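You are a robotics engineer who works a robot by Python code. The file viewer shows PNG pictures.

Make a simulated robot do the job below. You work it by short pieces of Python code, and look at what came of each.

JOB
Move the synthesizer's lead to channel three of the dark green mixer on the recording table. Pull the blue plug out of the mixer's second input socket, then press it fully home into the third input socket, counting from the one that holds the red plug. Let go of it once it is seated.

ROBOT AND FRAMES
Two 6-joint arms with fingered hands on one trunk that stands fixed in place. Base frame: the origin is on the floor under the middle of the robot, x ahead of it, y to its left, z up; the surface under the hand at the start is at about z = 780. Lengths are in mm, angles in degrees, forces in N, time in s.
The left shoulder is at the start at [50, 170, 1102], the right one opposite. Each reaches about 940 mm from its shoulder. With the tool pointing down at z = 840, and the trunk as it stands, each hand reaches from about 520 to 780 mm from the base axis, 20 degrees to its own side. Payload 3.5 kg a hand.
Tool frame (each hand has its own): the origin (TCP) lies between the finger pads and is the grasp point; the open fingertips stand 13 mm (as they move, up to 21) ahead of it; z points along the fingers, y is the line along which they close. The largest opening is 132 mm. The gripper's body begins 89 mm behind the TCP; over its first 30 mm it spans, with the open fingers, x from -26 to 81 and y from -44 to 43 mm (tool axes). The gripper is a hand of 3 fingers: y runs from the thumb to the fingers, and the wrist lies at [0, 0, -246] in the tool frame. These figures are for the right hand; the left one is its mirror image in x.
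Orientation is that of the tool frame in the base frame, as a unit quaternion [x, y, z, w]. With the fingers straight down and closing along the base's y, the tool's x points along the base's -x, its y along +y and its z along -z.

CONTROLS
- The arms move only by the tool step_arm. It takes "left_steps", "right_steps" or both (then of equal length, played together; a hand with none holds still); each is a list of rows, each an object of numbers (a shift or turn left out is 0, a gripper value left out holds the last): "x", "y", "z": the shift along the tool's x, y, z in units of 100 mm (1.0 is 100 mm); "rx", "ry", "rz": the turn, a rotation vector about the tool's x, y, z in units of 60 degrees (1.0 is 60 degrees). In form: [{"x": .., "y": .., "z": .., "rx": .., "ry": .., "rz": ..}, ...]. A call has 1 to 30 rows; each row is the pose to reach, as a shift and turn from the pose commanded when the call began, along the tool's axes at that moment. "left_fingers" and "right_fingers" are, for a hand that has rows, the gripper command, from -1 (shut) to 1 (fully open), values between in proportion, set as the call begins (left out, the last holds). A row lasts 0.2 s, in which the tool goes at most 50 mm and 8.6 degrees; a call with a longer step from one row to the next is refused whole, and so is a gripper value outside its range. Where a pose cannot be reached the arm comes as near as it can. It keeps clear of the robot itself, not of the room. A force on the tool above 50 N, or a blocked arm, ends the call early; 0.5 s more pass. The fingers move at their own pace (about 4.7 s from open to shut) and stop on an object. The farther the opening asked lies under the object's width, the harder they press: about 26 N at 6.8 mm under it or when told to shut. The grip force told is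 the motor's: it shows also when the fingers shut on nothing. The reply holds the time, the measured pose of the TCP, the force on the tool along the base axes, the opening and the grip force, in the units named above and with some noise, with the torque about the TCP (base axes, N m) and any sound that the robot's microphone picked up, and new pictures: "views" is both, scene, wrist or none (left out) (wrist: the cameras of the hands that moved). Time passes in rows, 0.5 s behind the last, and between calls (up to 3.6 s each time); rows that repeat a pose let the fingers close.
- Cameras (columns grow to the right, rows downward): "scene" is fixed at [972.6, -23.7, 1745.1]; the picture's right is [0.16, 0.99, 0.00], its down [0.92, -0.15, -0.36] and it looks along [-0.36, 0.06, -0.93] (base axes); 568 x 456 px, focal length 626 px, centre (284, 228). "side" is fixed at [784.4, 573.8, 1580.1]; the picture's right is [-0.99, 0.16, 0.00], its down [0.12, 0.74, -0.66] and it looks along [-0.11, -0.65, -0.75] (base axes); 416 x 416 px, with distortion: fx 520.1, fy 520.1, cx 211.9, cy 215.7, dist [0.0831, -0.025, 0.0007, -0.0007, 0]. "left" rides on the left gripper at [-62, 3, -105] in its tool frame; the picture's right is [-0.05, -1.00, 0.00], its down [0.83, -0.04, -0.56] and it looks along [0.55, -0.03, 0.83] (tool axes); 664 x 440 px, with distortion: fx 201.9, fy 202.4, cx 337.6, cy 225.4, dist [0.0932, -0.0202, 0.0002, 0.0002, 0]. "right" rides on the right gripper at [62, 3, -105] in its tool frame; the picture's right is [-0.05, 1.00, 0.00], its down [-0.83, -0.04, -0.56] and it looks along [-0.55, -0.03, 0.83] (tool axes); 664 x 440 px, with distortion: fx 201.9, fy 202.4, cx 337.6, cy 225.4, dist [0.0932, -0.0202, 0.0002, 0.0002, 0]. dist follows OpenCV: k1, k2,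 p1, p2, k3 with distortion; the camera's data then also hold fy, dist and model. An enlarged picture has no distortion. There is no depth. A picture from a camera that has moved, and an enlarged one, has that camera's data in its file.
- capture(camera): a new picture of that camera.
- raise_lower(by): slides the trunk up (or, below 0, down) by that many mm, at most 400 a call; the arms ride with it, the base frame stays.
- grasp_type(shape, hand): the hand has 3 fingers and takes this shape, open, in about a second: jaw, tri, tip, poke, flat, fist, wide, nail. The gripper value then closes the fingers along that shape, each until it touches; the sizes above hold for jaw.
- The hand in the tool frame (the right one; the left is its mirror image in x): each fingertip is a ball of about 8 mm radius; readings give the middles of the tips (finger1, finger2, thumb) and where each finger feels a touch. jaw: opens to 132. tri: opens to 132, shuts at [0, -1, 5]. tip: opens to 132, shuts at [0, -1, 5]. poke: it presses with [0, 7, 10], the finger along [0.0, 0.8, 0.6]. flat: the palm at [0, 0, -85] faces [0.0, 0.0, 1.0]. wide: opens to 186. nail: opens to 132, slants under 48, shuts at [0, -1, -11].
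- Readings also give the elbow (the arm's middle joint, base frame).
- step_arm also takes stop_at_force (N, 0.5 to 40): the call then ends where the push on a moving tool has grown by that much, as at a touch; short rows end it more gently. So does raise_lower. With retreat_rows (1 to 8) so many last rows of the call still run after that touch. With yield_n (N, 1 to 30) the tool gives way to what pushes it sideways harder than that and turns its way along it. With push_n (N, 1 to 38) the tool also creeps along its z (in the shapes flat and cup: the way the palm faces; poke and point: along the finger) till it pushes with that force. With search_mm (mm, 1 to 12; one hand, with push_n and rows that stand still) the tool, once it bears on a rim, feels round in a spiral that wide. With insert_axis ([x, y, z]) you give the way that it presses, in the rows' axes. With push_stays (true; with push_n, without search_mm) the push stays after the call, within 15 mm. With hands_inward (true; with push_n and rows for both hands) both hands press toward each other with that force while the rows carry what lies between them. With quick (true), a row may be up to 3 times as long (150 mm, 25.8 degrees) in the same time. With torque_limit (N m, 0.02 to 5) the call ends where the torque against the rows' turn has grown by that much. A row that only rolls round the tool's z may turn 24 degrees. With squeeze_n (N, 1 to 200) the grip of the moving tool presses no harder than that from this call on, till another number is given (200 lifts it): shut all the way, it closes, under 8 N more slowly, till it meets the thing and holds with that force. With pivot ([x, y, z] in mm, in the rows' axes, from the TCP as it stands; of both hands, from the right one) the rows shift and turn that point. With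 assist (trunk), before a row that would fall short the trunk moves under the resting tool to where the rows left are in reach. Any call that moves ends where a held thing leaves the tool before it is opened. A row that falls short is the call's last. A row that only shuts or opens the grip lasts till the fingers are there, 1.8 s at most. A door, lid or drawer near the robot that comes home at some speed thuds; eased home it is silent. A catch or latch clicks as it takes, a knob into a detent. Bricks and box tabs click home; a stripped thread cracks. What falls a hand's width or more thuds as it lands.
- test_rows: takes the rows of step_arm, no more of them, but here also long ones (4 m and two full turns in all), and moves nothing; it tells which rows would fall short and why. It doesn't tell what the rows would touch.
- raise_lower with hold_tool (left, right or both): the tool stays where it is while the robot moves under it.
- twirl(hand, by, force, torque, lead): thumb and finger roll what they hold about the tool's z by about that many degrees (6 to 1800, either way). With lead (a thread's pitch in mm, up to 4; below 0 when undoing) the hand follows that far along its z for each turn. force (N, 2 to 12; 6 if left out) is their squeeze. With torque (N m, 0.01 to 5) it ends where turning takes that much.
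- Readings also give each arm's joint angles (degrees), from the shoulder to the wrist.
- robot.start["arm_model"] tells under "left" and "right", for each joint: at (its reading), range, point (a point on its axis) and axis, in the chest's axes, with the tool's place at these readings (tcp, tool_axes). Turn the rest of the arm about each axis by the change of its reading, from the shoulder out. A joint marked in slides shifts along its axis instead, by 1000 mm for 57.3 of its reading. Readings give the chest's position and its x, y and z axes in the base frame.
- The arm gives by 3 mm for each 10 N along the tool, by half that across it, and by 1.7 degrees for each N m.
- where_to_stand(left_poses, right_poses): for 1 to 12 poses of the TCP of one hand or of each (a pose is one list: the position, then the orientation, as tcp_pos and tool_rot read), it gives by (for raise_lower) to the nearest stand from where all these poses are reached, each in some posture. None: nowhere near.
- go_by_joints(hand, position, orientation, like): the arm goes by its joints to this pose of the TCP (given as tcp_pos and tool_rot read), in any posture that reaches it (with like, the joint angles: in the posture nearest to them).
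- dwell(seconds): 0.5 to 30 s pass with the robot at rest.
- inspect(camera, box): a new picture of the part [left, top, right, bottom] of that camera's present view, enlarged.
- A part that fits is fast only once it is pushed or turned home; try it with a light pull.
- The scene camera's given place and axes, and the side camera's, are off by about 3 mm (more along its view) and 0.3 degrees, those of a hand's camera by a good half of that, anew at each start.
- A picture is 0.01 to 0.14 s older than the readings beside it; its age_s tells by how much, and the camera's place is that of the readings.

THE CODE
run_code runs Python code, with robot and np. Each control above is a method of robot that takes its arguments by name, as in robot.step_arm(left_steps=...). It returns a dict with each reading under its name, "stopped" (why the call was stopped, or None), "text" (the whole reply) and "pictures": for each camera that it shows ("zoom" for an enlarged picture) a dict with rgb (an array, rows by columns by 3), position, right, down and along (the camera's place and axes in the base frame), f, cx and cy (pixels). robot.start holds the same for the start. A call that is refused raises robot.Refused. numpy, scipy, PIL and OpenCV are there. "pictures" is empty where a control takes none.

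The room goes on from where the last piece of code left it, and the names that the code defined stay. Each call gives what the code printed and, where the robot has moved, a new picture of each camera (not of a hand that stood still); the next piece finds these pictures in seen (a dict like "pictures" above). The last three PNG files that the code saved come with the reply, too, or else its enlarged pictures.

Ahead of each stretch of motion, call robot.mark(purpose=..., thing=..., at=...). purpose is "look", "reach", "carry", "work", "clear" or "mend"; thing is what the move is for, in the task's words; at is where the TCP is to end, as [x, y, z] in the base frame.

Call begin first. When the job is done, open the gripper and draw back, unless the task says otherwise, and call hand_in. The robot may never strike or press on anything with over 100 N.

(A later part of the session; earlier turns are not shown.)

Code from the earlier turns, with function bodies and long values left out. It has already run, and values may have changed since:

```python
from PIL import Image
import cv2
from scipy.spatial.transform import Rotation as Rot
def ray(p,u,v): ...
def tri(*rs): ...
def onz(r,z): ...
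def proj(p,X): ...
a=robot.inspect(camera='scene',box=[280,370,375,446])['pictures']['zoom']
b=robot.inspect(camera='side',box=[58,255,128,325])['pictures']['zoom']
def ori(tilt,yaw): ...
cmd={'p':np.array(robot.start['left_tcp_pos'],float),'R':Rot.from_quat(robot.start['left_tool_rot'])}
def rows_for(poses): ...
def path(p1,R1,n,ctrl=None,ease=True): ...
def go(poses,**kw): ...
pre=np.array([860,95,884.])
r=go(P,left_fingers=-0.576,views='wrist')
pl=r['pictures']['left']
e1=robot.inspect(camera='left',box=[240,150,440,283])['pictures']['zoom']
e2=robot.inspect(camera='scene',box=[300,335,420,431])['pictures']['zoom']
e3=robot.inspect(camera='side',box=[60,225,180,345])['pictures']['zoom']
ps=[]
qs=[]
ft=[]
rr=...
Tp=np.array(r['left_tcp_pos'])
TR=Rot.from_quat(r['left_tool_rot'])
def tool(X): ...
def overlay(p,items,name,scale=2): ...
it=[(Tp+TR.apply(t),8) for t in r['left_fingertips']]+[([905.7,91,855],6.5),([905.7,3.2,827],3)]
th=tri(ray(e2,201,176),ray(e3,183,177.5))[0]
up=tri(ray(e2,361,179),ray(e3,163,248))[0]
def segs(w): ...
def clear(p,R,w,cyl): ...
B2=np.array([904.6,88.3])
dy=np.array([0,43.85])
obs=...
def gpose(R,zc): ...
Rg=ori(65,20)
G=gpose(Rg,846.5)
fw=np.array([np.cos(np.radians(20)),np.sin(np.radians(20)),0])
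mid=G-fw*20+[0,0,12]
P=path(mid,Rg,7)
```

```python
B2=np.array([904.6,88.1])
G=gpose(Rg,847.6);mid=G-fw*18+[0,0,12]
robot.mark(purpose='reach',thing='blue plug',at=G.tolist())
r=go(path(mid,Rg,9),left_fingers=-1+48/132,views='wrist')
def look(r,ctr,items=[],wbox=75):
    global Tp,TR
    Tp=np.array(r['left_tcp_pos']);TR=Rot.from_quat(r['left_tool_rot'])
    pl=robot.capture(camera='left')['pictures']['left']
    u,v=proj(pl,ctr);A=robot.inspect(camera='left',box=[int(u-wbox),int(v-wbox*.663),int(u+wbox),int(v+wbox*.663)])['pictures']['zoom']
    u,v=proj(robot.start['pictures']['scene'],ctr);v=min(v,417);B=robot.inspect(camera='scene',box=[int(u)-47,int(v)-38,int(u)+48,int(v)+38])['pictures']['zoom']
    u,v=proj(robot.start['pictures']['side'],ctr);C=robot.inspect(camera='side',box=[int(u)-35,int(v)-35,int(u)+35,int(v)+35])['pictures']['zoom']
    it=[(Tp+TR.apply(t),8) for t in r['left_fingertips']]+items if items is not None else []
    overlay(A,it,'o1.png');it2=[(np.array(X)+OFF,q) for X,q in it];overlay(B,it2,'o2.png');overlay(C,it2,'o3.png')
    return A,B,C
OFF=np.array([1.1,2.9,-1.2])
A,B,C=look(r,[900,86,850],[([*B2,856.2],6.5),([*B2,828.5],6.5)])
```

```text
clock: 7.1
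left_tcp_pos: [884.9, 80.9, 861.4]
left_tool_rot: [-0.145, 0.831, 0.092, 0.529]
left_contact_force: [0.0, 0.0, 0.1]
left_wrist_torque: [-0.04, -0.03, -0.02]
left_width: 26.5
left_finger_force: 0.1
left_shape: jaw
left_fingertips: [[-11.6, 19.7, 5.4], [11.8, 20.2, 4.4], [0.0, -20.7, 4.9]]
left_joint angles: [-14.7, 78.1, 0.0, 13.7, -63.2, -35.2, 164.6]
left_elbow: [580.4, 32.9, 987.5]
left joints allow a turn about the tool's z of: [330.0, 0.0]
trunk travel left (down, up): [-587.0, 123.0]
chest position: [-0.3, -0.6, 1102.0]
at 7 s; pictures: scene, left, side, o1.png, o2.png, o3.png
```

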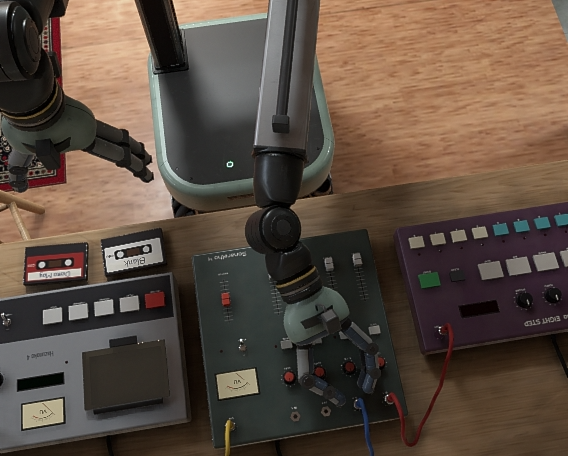

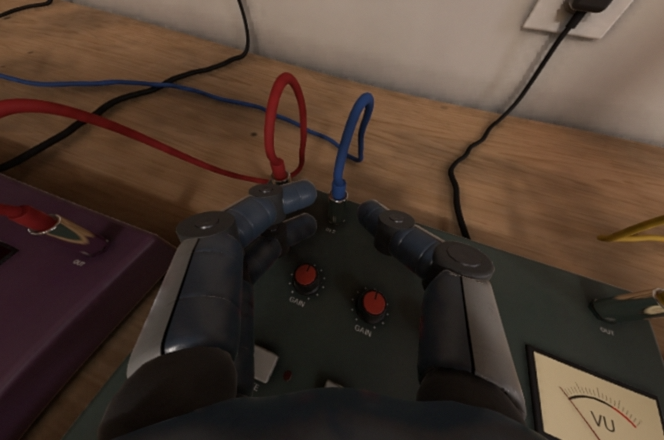

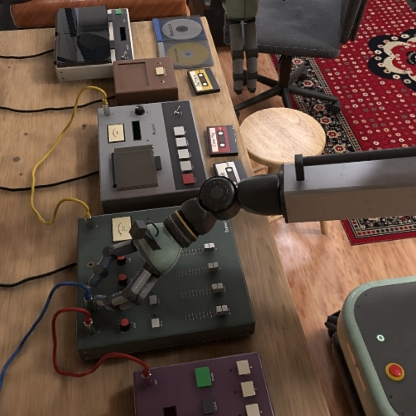

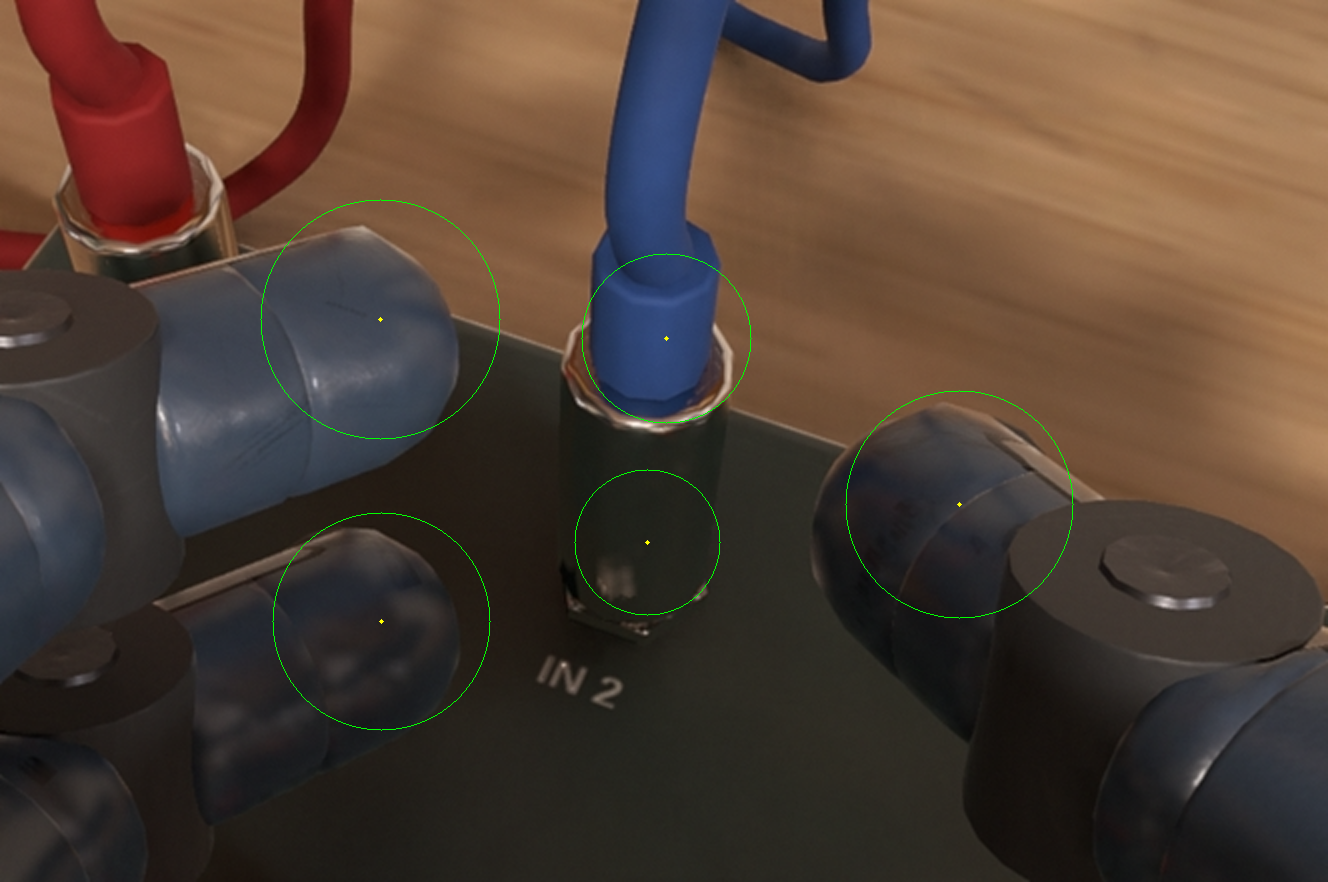

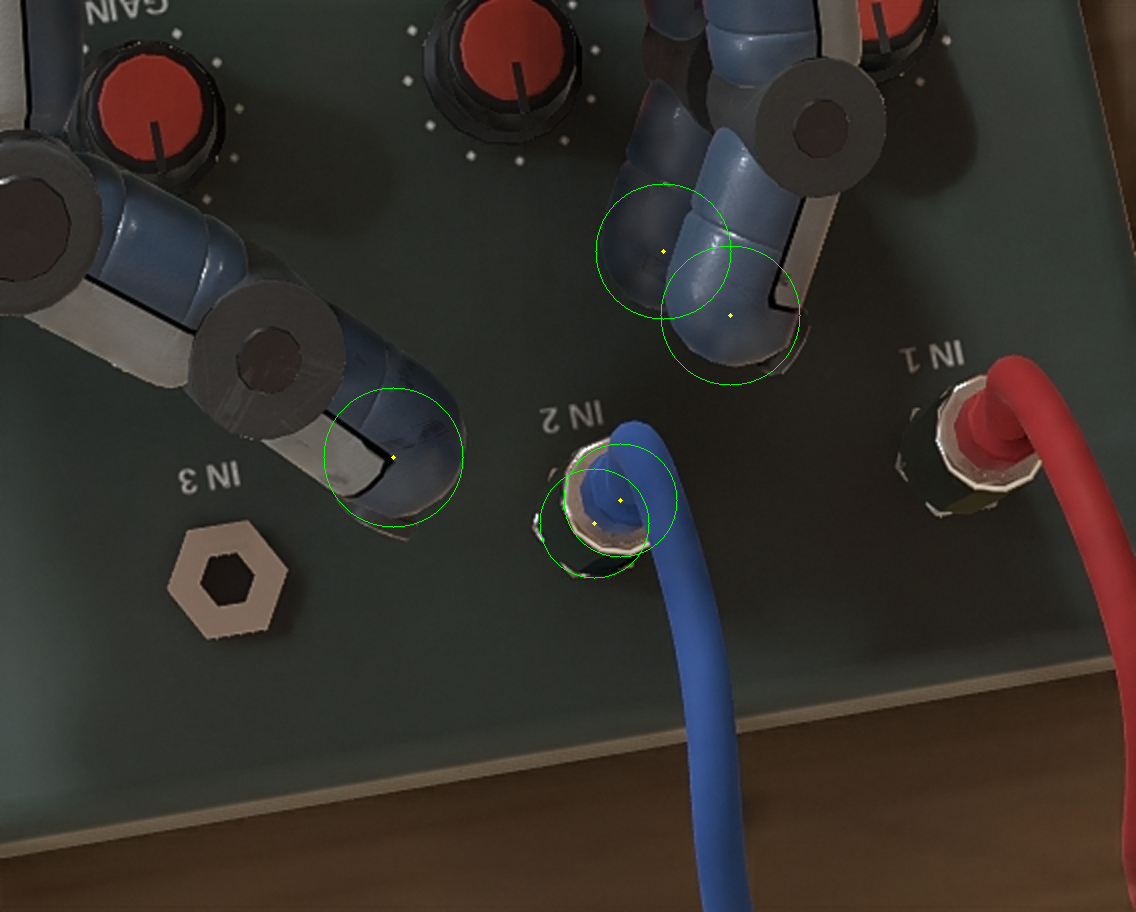

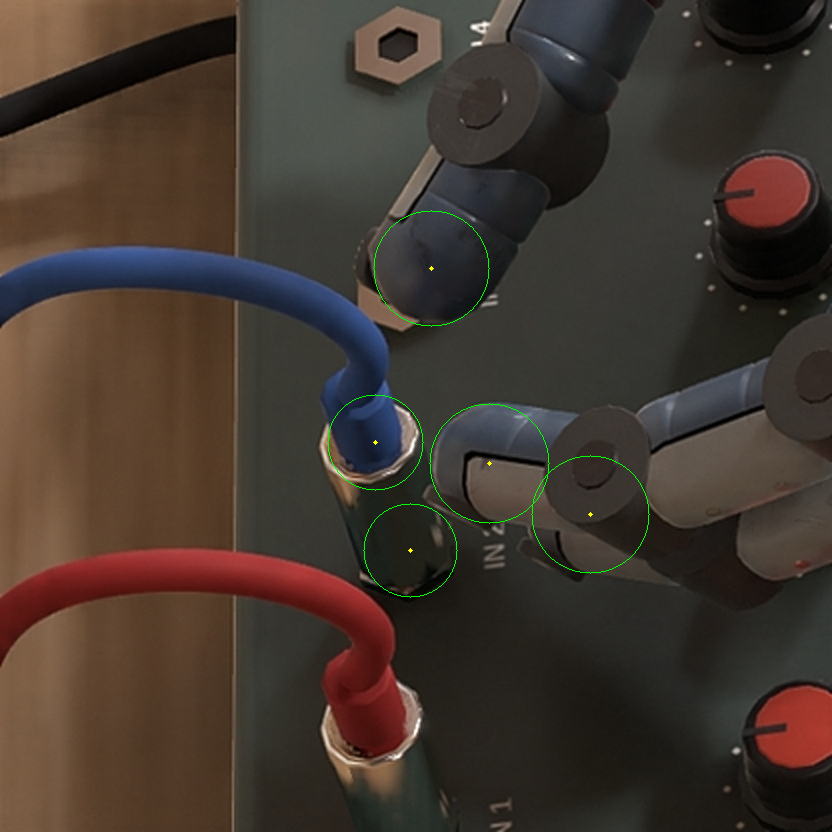

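```python
def j7(p,R,sh=np.array([49.5,169.5,1102.7])):
    M=R.as_matrix();W=p-246.4*M[:,2];d=W-sh;L=np.linalg.norm(d);d/=L
    n=np.cross(d,M[:,2]);n/=np.linalg.norm(n)
    return round(90+np.degrees(np.arctan2(-n@M[:,0],n@M[:,1])),1),round(L,1)
print(j7(mid,Rg))
for tl,yw in((65,20),(65,18),(64,18),(63,18),(65,16)):
    R=ori(tl,yw);g=gpose(R,847.6)
    print(tl,yw,[j7(g+d,R) for d in([0,0,0],[0,0,35],[0,-44,35],[0,-44,0],[0,-44,-8])],{k:float(clear(g-[0,0,1],R,25,c)) for k,c in obs.items()})
```

```text
(np.float64(164.8), np.float64(660.1))
65 20 [(np.float64(165.3), np.float64(677.2)), (np.float64(160.8), np.float64(670.4)), (np.float64(163.4), np.float64(682.1)), (np.float64(167.6), np.float64(688.8)), (np.float64(168.5), np.float64(690.6))] {'red': 7.0, 'redcab': 7.4, 'blue': 6.1, 'bluecab': 7.8, 'k1': 4.2, 'k2': 13.7, 'k3': 26.6}
65 18 [(np.float64(163.4), np.float64(673.0)), (np.float64(158.6), np.float64(666.2)), (np.float64(161.5), np.float64(677.5)), (np.float64(165.9), np.float64(684.3)), (np.float64(166.9), np.float64(686.1))] {'red': 6.4, 'redcab': 6.5, 'blue': 6.1, 'bluecab': 7.8, 'k1': 3.6, 'k2': 15.4, 'k3': 25.2}
64 18 [(np.float64(161.2), np.float64(673.8)), (np.float64(156.6), np.float64(667.1)), (np.float64(159.7), np.float64(678.4)), (np.float64(163.9), np.float64(684.9)), (np.float64(164.9), np.float64(686.7))] {'red': 6.3, 'redcab': 6.1, 'blue': 6.1, 'bluecab': 7.9, 'k1': 4.1, 'k2': 15.7, 'k3': 25.8}
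63 18 [(np.float64(159.1), np.float64(674.6)), (np.float64(154.6), np.float64(668.1)), (np.float64(157.9), np.float64(679.3)), (np.float64(162.0), np.float64(685.7)), (np.float64(163.0), np.float64(687.4))] {'red': 6.1, 'redcab': 5.7, 'blue': 6.1, 'bluecab': 7.9, 'k1': 4.5, 'k2': 16.0, 'k3': 26.4}
65 16 [(np.float64(161.2), np.float64(669.2)), (np.float64(156.2), np.float64(662.3)), (np.float64(159.5), np.float64(673.2)), (np.float64(164.1), np.float64(680.0)), (np.float64(165.1), np.float64(681.8))] {'red': 5.8, 'redcab': 5.2, 'blue': 6.1, 'bluecab': 7.9, 'k1': 3.2, 'k2': 17.1, 'k3': 23.7}
at 7 s; pictures: none, as the robot has not moved
```

```python
Rg=ori(64.5,18);G=gpose(Rg,847.4)
robot.mark(purpose='reach',thing='blue plug',at=G.tolist())
r=go(path(G,Rg,5),stop_at_force=5)
print(G)
A,B,C=look(r,[903,87,848],[([*B2,856.2],6.5),([*B2,828.5],6.5)])
```

```text
clock: 8.6
left_tcp_pos: [901.0, 87.7, 849.0]
left_tool_rot: [-0.133, 0.835, 0.085, 0.528]
left_contact_force: [-0.9, -0.1, -0.1]
left_wrist_torque: [-0.01, 0.01, -0.01]
left_width: 26.5
left_finger_force: 0.2
left_shape: jaw
left_fingertips: [[-11.6, 19.7, 5.4], [11.8, 20.2, 4.4], [0.0, -20.7, 4.9]]
left_joint angles: [-13.4, 77.6, 0.0, 14.5, -61.9, -32.6, 162.4]
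left_elbow: [594.1, 42.7, 977.9]
left joints allow a turn about the tool's z of: [330.0, -10.0]
trunk travel left (down, up): [-587.0, 123.0]
chest position: [-0.3, -0.5, 1102.0]
[900.58  87.32 849.34]
at 9 s; pictures: scene, left, side, o1.png, o2.png, o3.png
```

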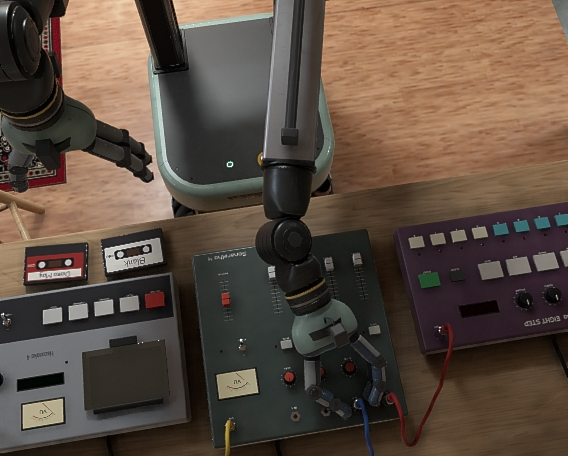

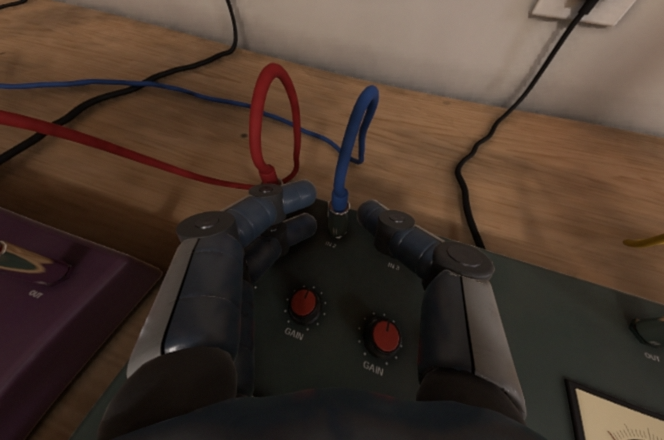

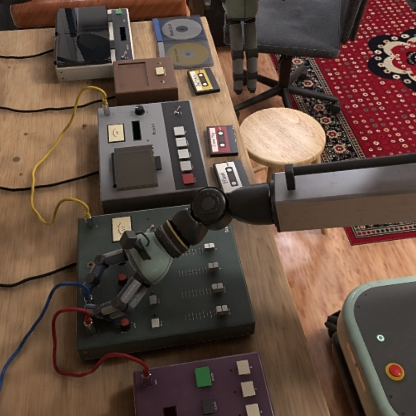

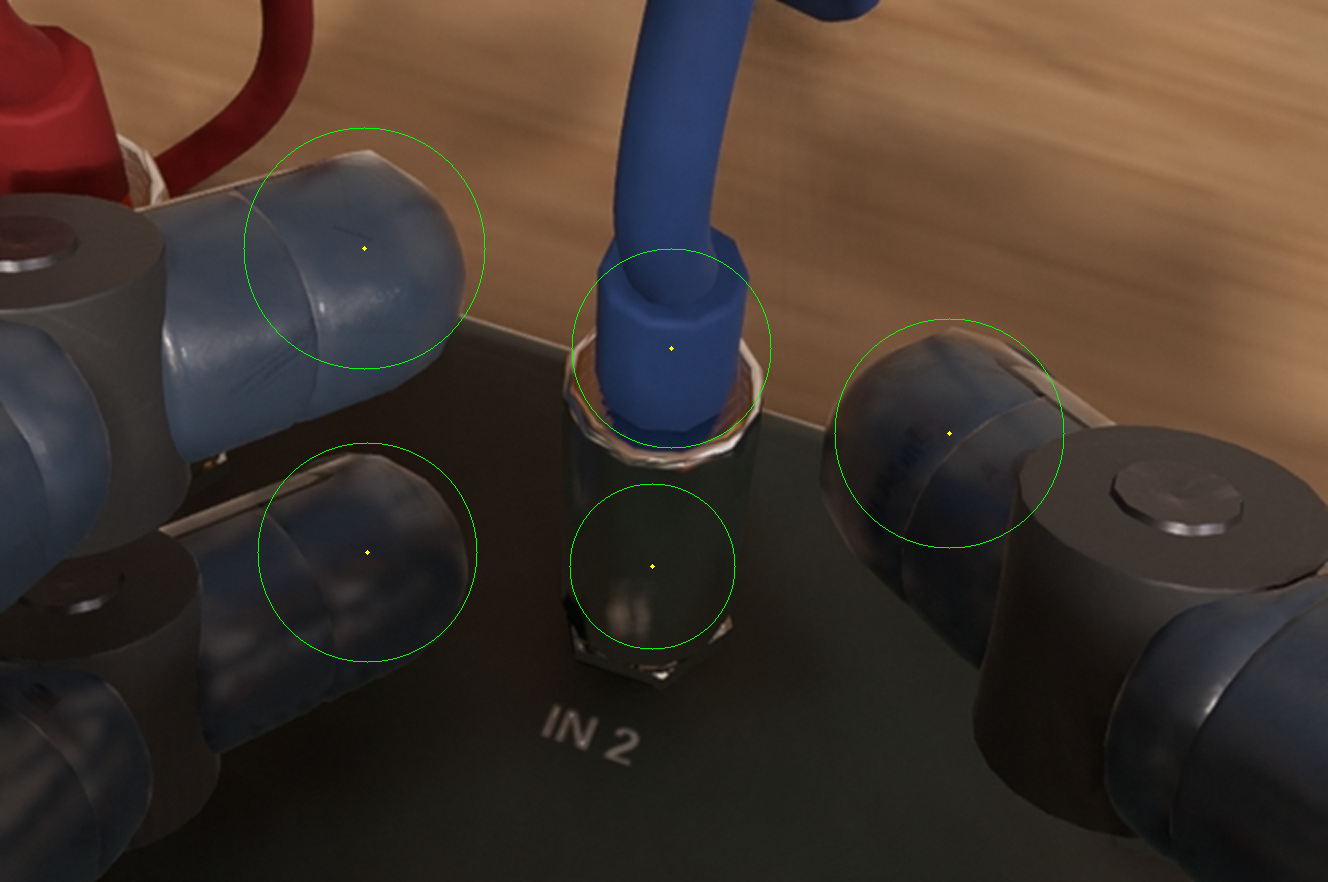

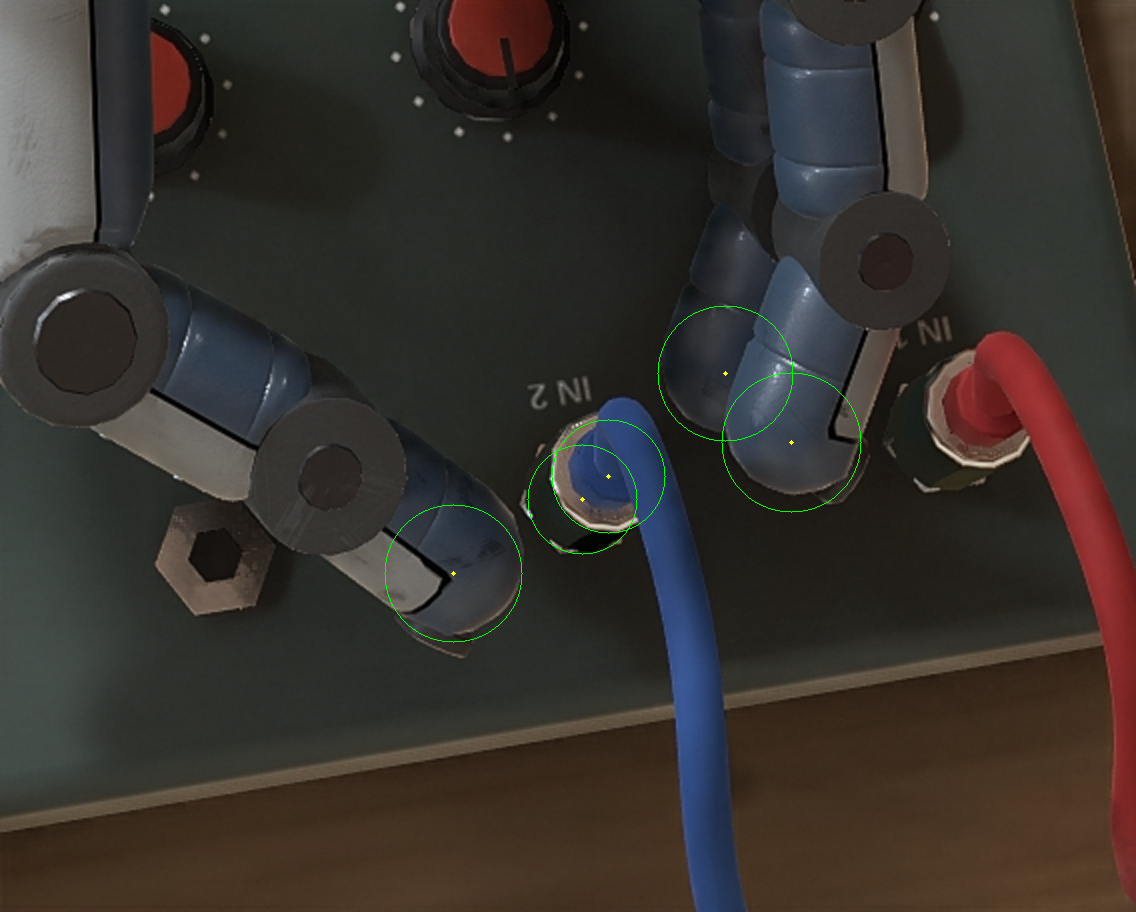

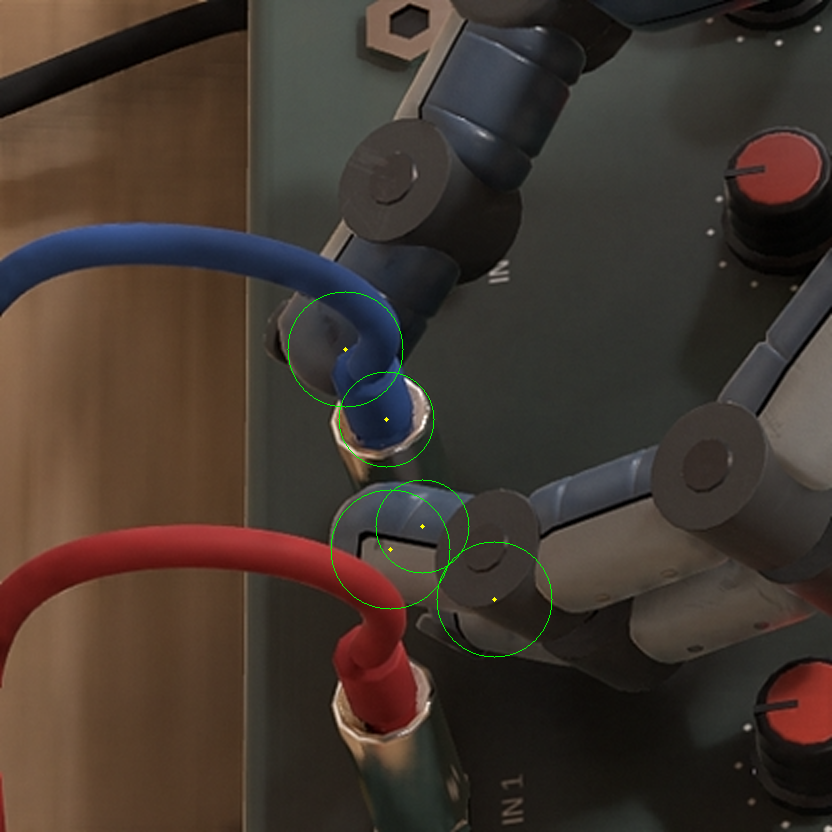

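```python
G=G+Rg.apply([0,-0.8,0])+[0,0,-0.8]
robot.mark(purpose='reach',thing='blue plug',at=G.tolist())
r=go([(G,Rg)]*4,left_fingers=-1)
def look2(box_s=[305,362,400,438],box_c=[55,255,125,325],box_l=[283,175,393,248]):
    A=robot.inspect(camera='left',box=box_l)['pictures']['zoom']
    B=robot.inspect(camera='scene',box=box_s)['pictures']['zoom']
    C=robot.inspect(camera='side',box=box_c)['pictures']['zoom']
    for p,n in((A,'o1.png'),(B,'o2.png'),(C,'o3.png')): overlay(p,[],n)
    return A,B,C
Ag,Bg,Cg=look2()
```

```text
clock: 9.9
left_tcp_pos: [902.7, 86.9, 849.8]
left_tool_rot: [-0.133, 0.835, 0.086, 0.527]
left_contact_force: [2.0, -1.5, 0.0]
left_mean force: [-0.02, 0.01, 0.1]
left_wrist_torque: [0.01, 0.03, -0.02]
left_width: 9.8
left_finger_force: 25.7
left_shape: jaw
left_fingertips: [[-12.4, 10.1, 4.3], [12.5, 11.1, 4.9], [-0.5, -13.3, 3.1]]
left_touch: [[-8.9, 6.8, 1.8], [10.0, 7.7, 6.5], [-0.7, -6.6, 2.9]]
left_joint angles: [-13.4, 77.5, 0.0, 14.6, -62.0, -32.5, 162.4]
left_elbow: [594.3, 39.6, 978.7]
left joints allow a turn about the tool's z of: [330.0, -10.0]
trunk travel left (down, up): [-587.0, 123.0]
chest position: [-0.1, -0.6, 1102.0]
at 10 s; pictures: scene, left, side, o1.png, o2.png, o3.png
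```

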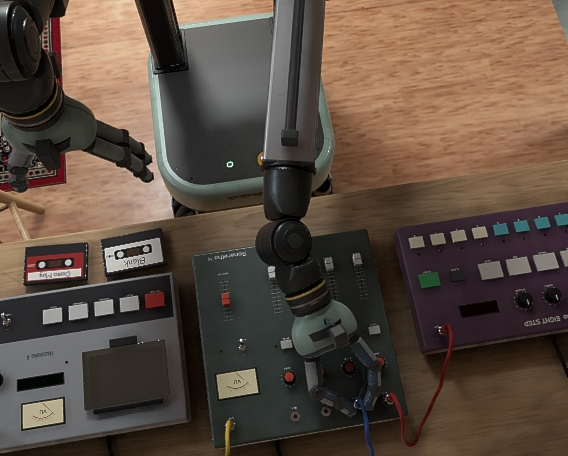

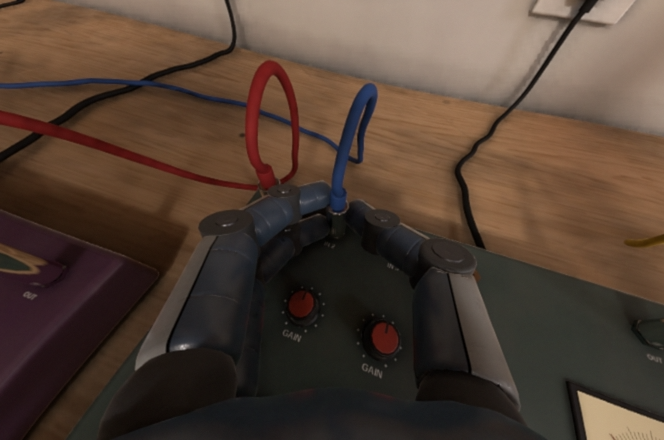

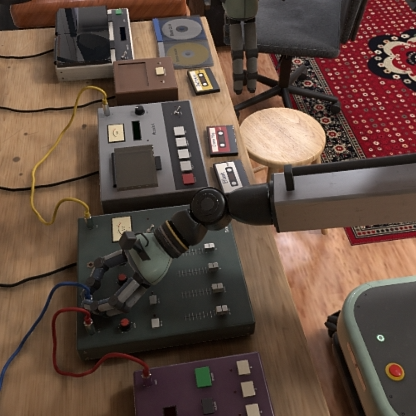

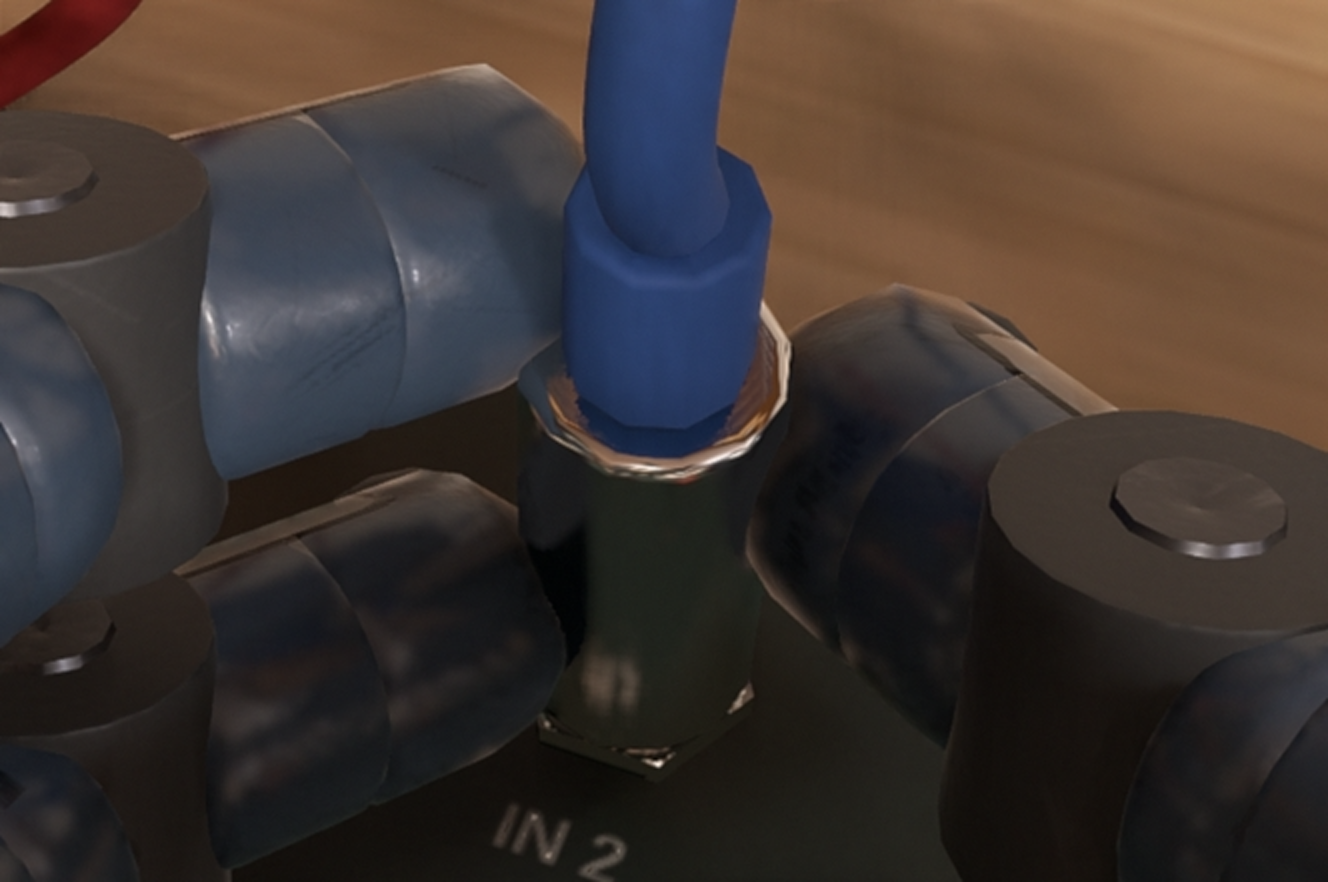

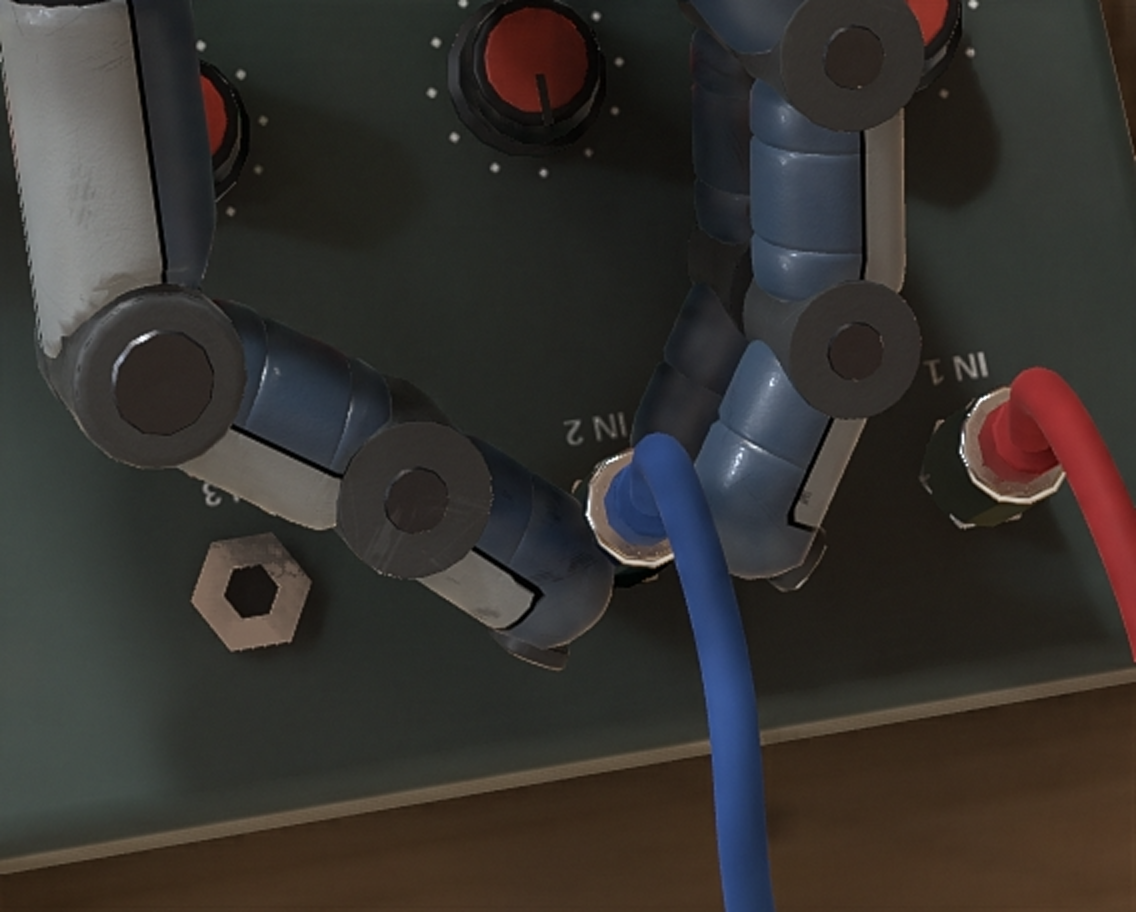

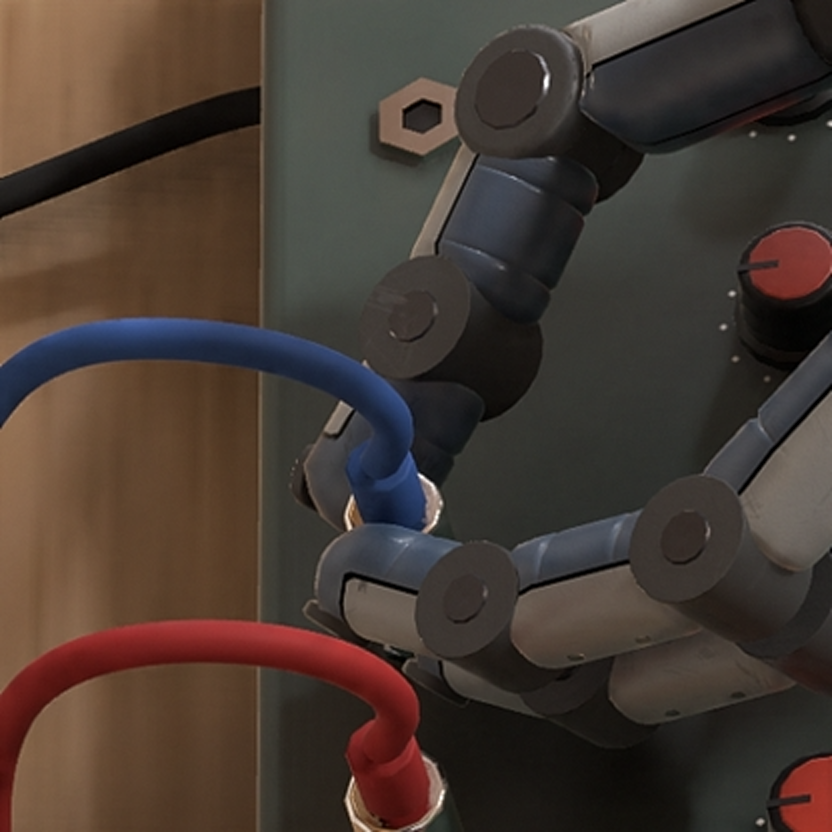

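```python
Gm=np.array(r['left_tcp_pos'])
robot.mark(purpose='work',thing='blue plug',at=(G+[0,0,20]).tolist())
r=go([(G+[0,0,h],Rg) for h in (1.5,3.5,6,9,12.5,16.5,20)],stop_at_force=32)
A,B,C=look2()
```

```text
clock: 11.8
left_tcp_pos: [901.3, 87.1, 869.1]
left_tool_rot: [-0.133, 0.835, 0.086, 0.527]
left_contact_force: [0.2, 0.3, 0.4]
left_wrist_torque: [0.0, -0.01, 0.0]
left_width: 9.3
left_finger_force: 25.8
left_shape: jaw
left_fingertips: [[-11.5, 9.4, 5.3], [12.5, 11.1, 4.9], [0.1, -12.1, 3.3]]
left_touch: [[-9.2, 5.6, 2.5], [9.9, 7.1, 6.1], [-0.3, -6.7, 2.9]]
left_joint angles: [-13.4, 79.2, 0.0, 14.3, -59.8, -33.4, 159.8]
left_elbow: [592.1, 43.1, 993.2]
left joints allow a turn about the tool's z of: [330.0, -10.0]
trunk travel left (down, up): [-587.0, 123.0]
chest position: [-0.3, -0.5, 1102.0]
heard: pop
at 12 s; pictures: scene, left, side, o1.png, o2.png, o3.png
```

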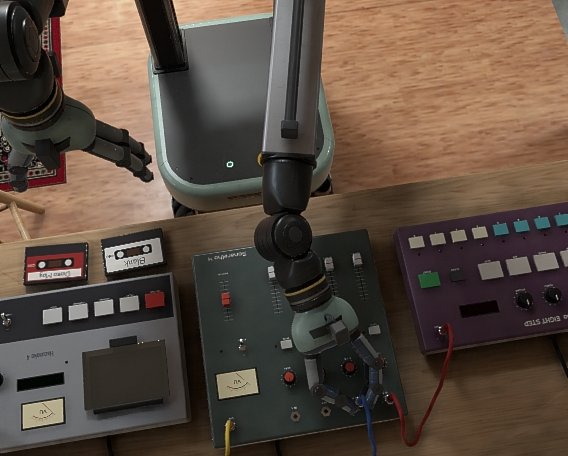

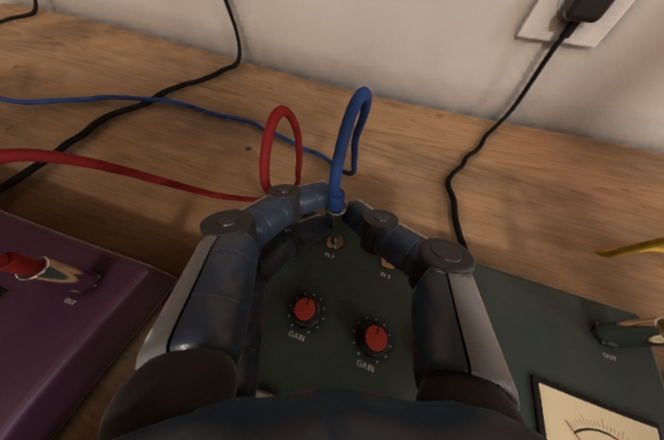

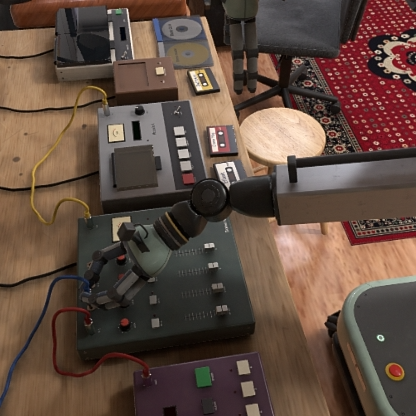

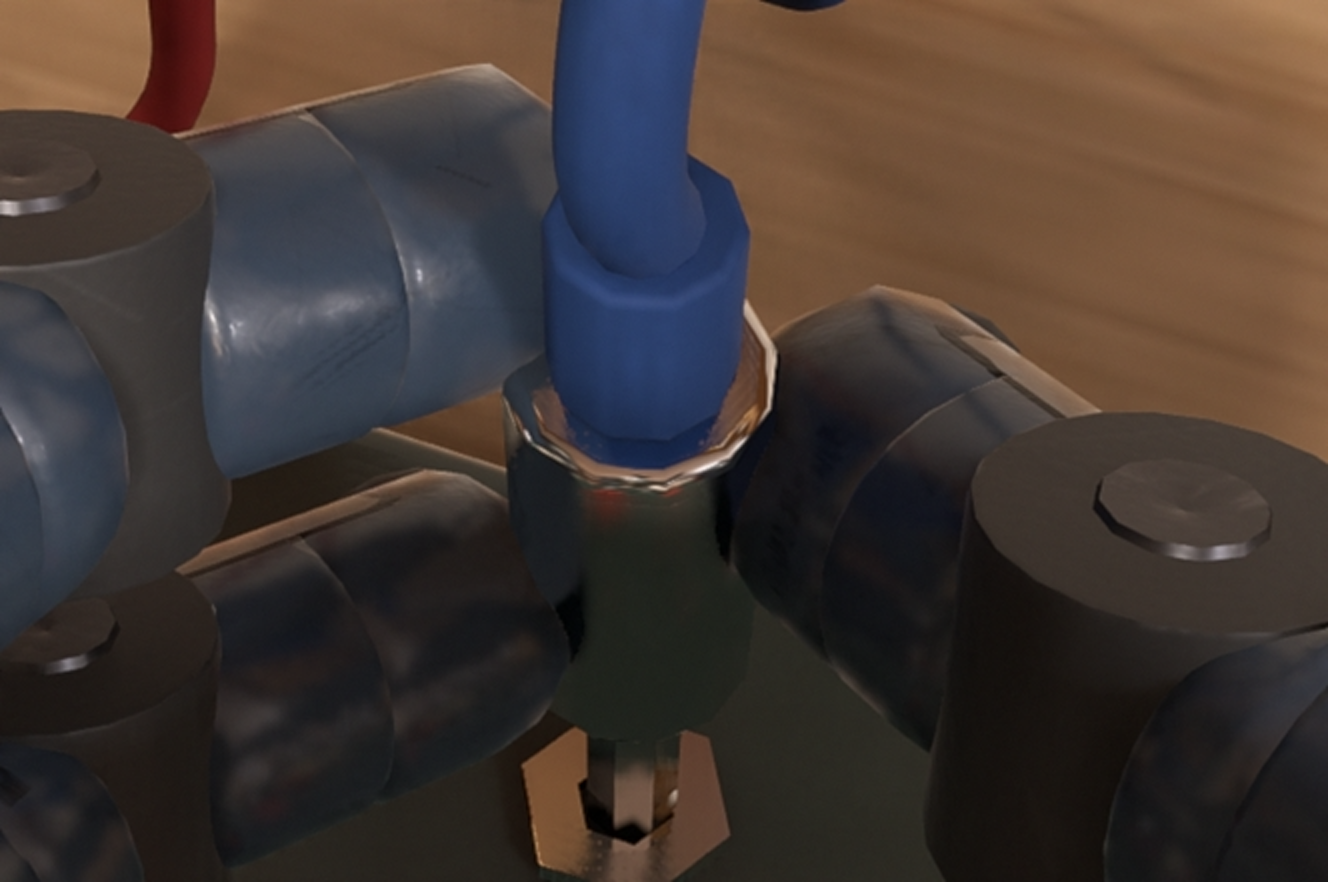

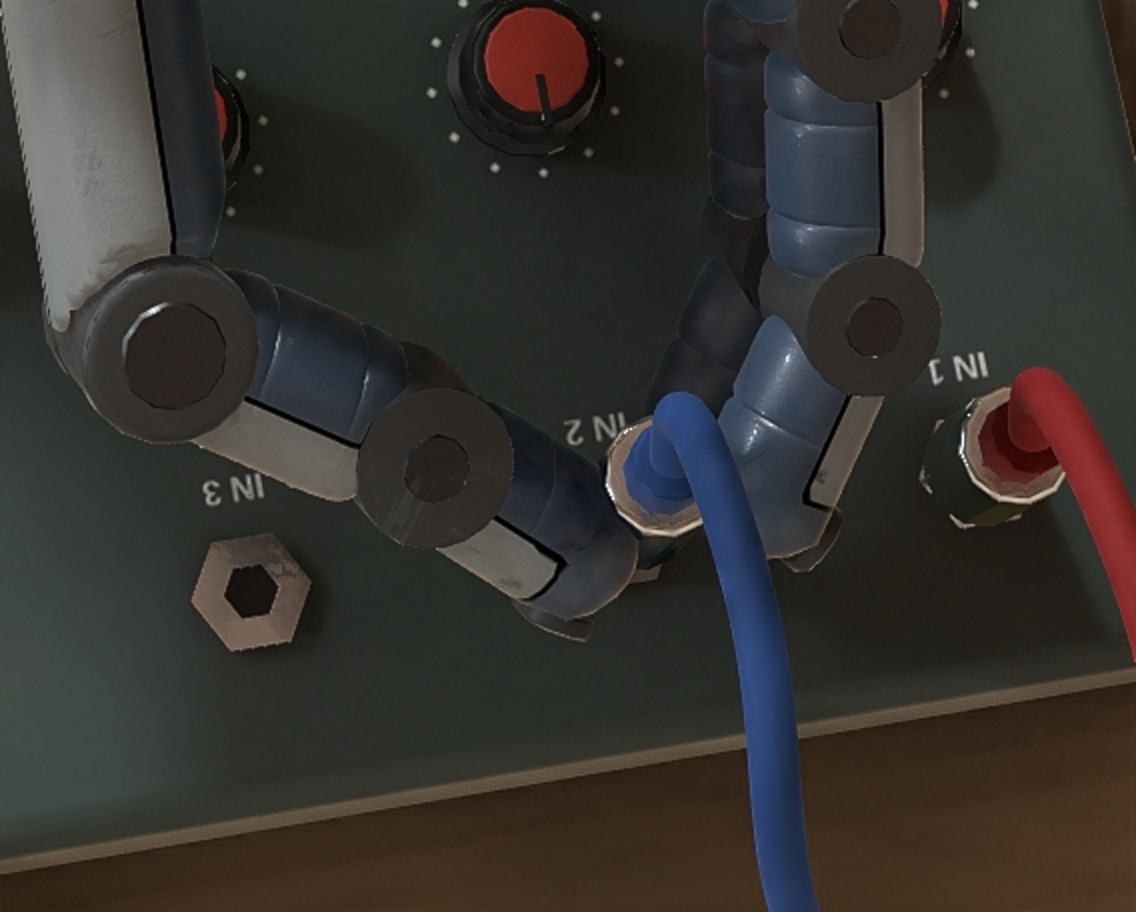

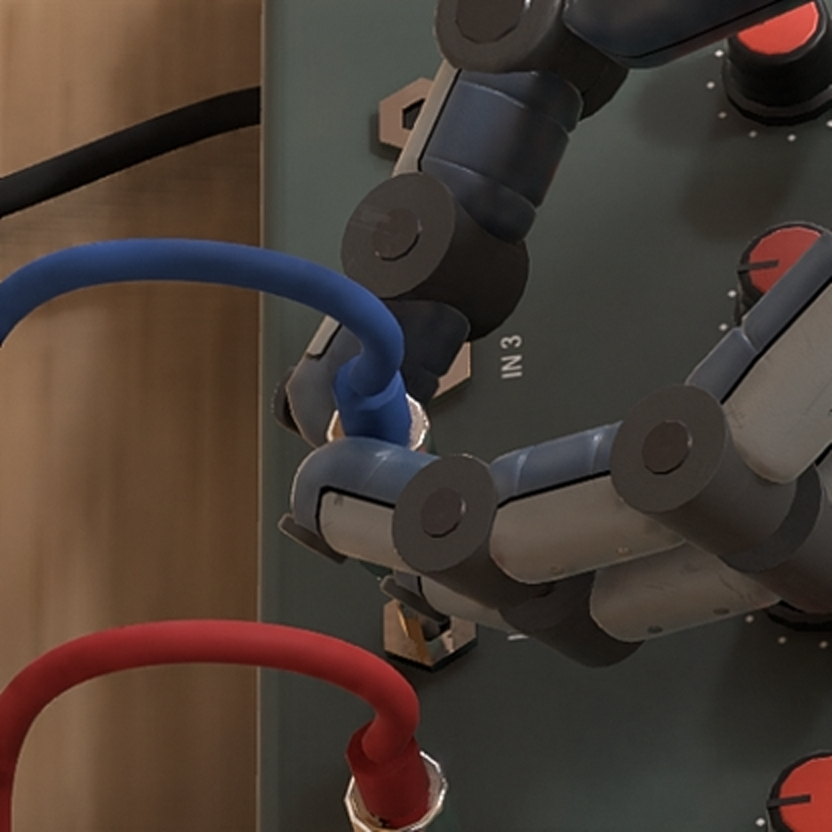

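```python
A20,B20,C20=A,B,C
robot.mark(purpose='work',thing='blue plug',at=(G+[0,0,34]).tolist())
r=go([(G+[0,0,h],Rg) for h in (24,29,34)])
A,B,C=look2(box_l=[278,190,398,270])
```

```text
clock: 12.7
left_tcp_pos: [901.7, 87.7, 883.6]
left_tool_rot: [-0.133, 0.835, 0.086, 0.527]
left_contact_force: [0.5, 0.2, 0.1]
left_wrist_torque: [0.01, -0.05, -0.01]
left_width: 9.3
left_finger_force: 26.0
left_shape: jaw
left_fingertips: [[-11.5, 9.4, 5.3], [12.5, 11.1, 4.9], [0.1, -12.1, 3.3]]
left_touch: [[-9.0, 6.1, 1.9], [10.3, 7.0, 7.3], [-0.5, -5.7, 2.7]]
left_joint angles: [-13.4, 80.3, 0.0, 14.1, -58.2, -33.9, 157.9]
left_elbow: [592.0, 41.4, 1006.0]
left joints allow a turn about the tool's z of: [330.0, -10.0]
trunk travel left (down, up): [-587.0, 123.0]
chest position: [-0.3, -0.5, 1102.0]
at 13 s; pictures: scene, left, side, o1.png, o2.png, o3.png
```

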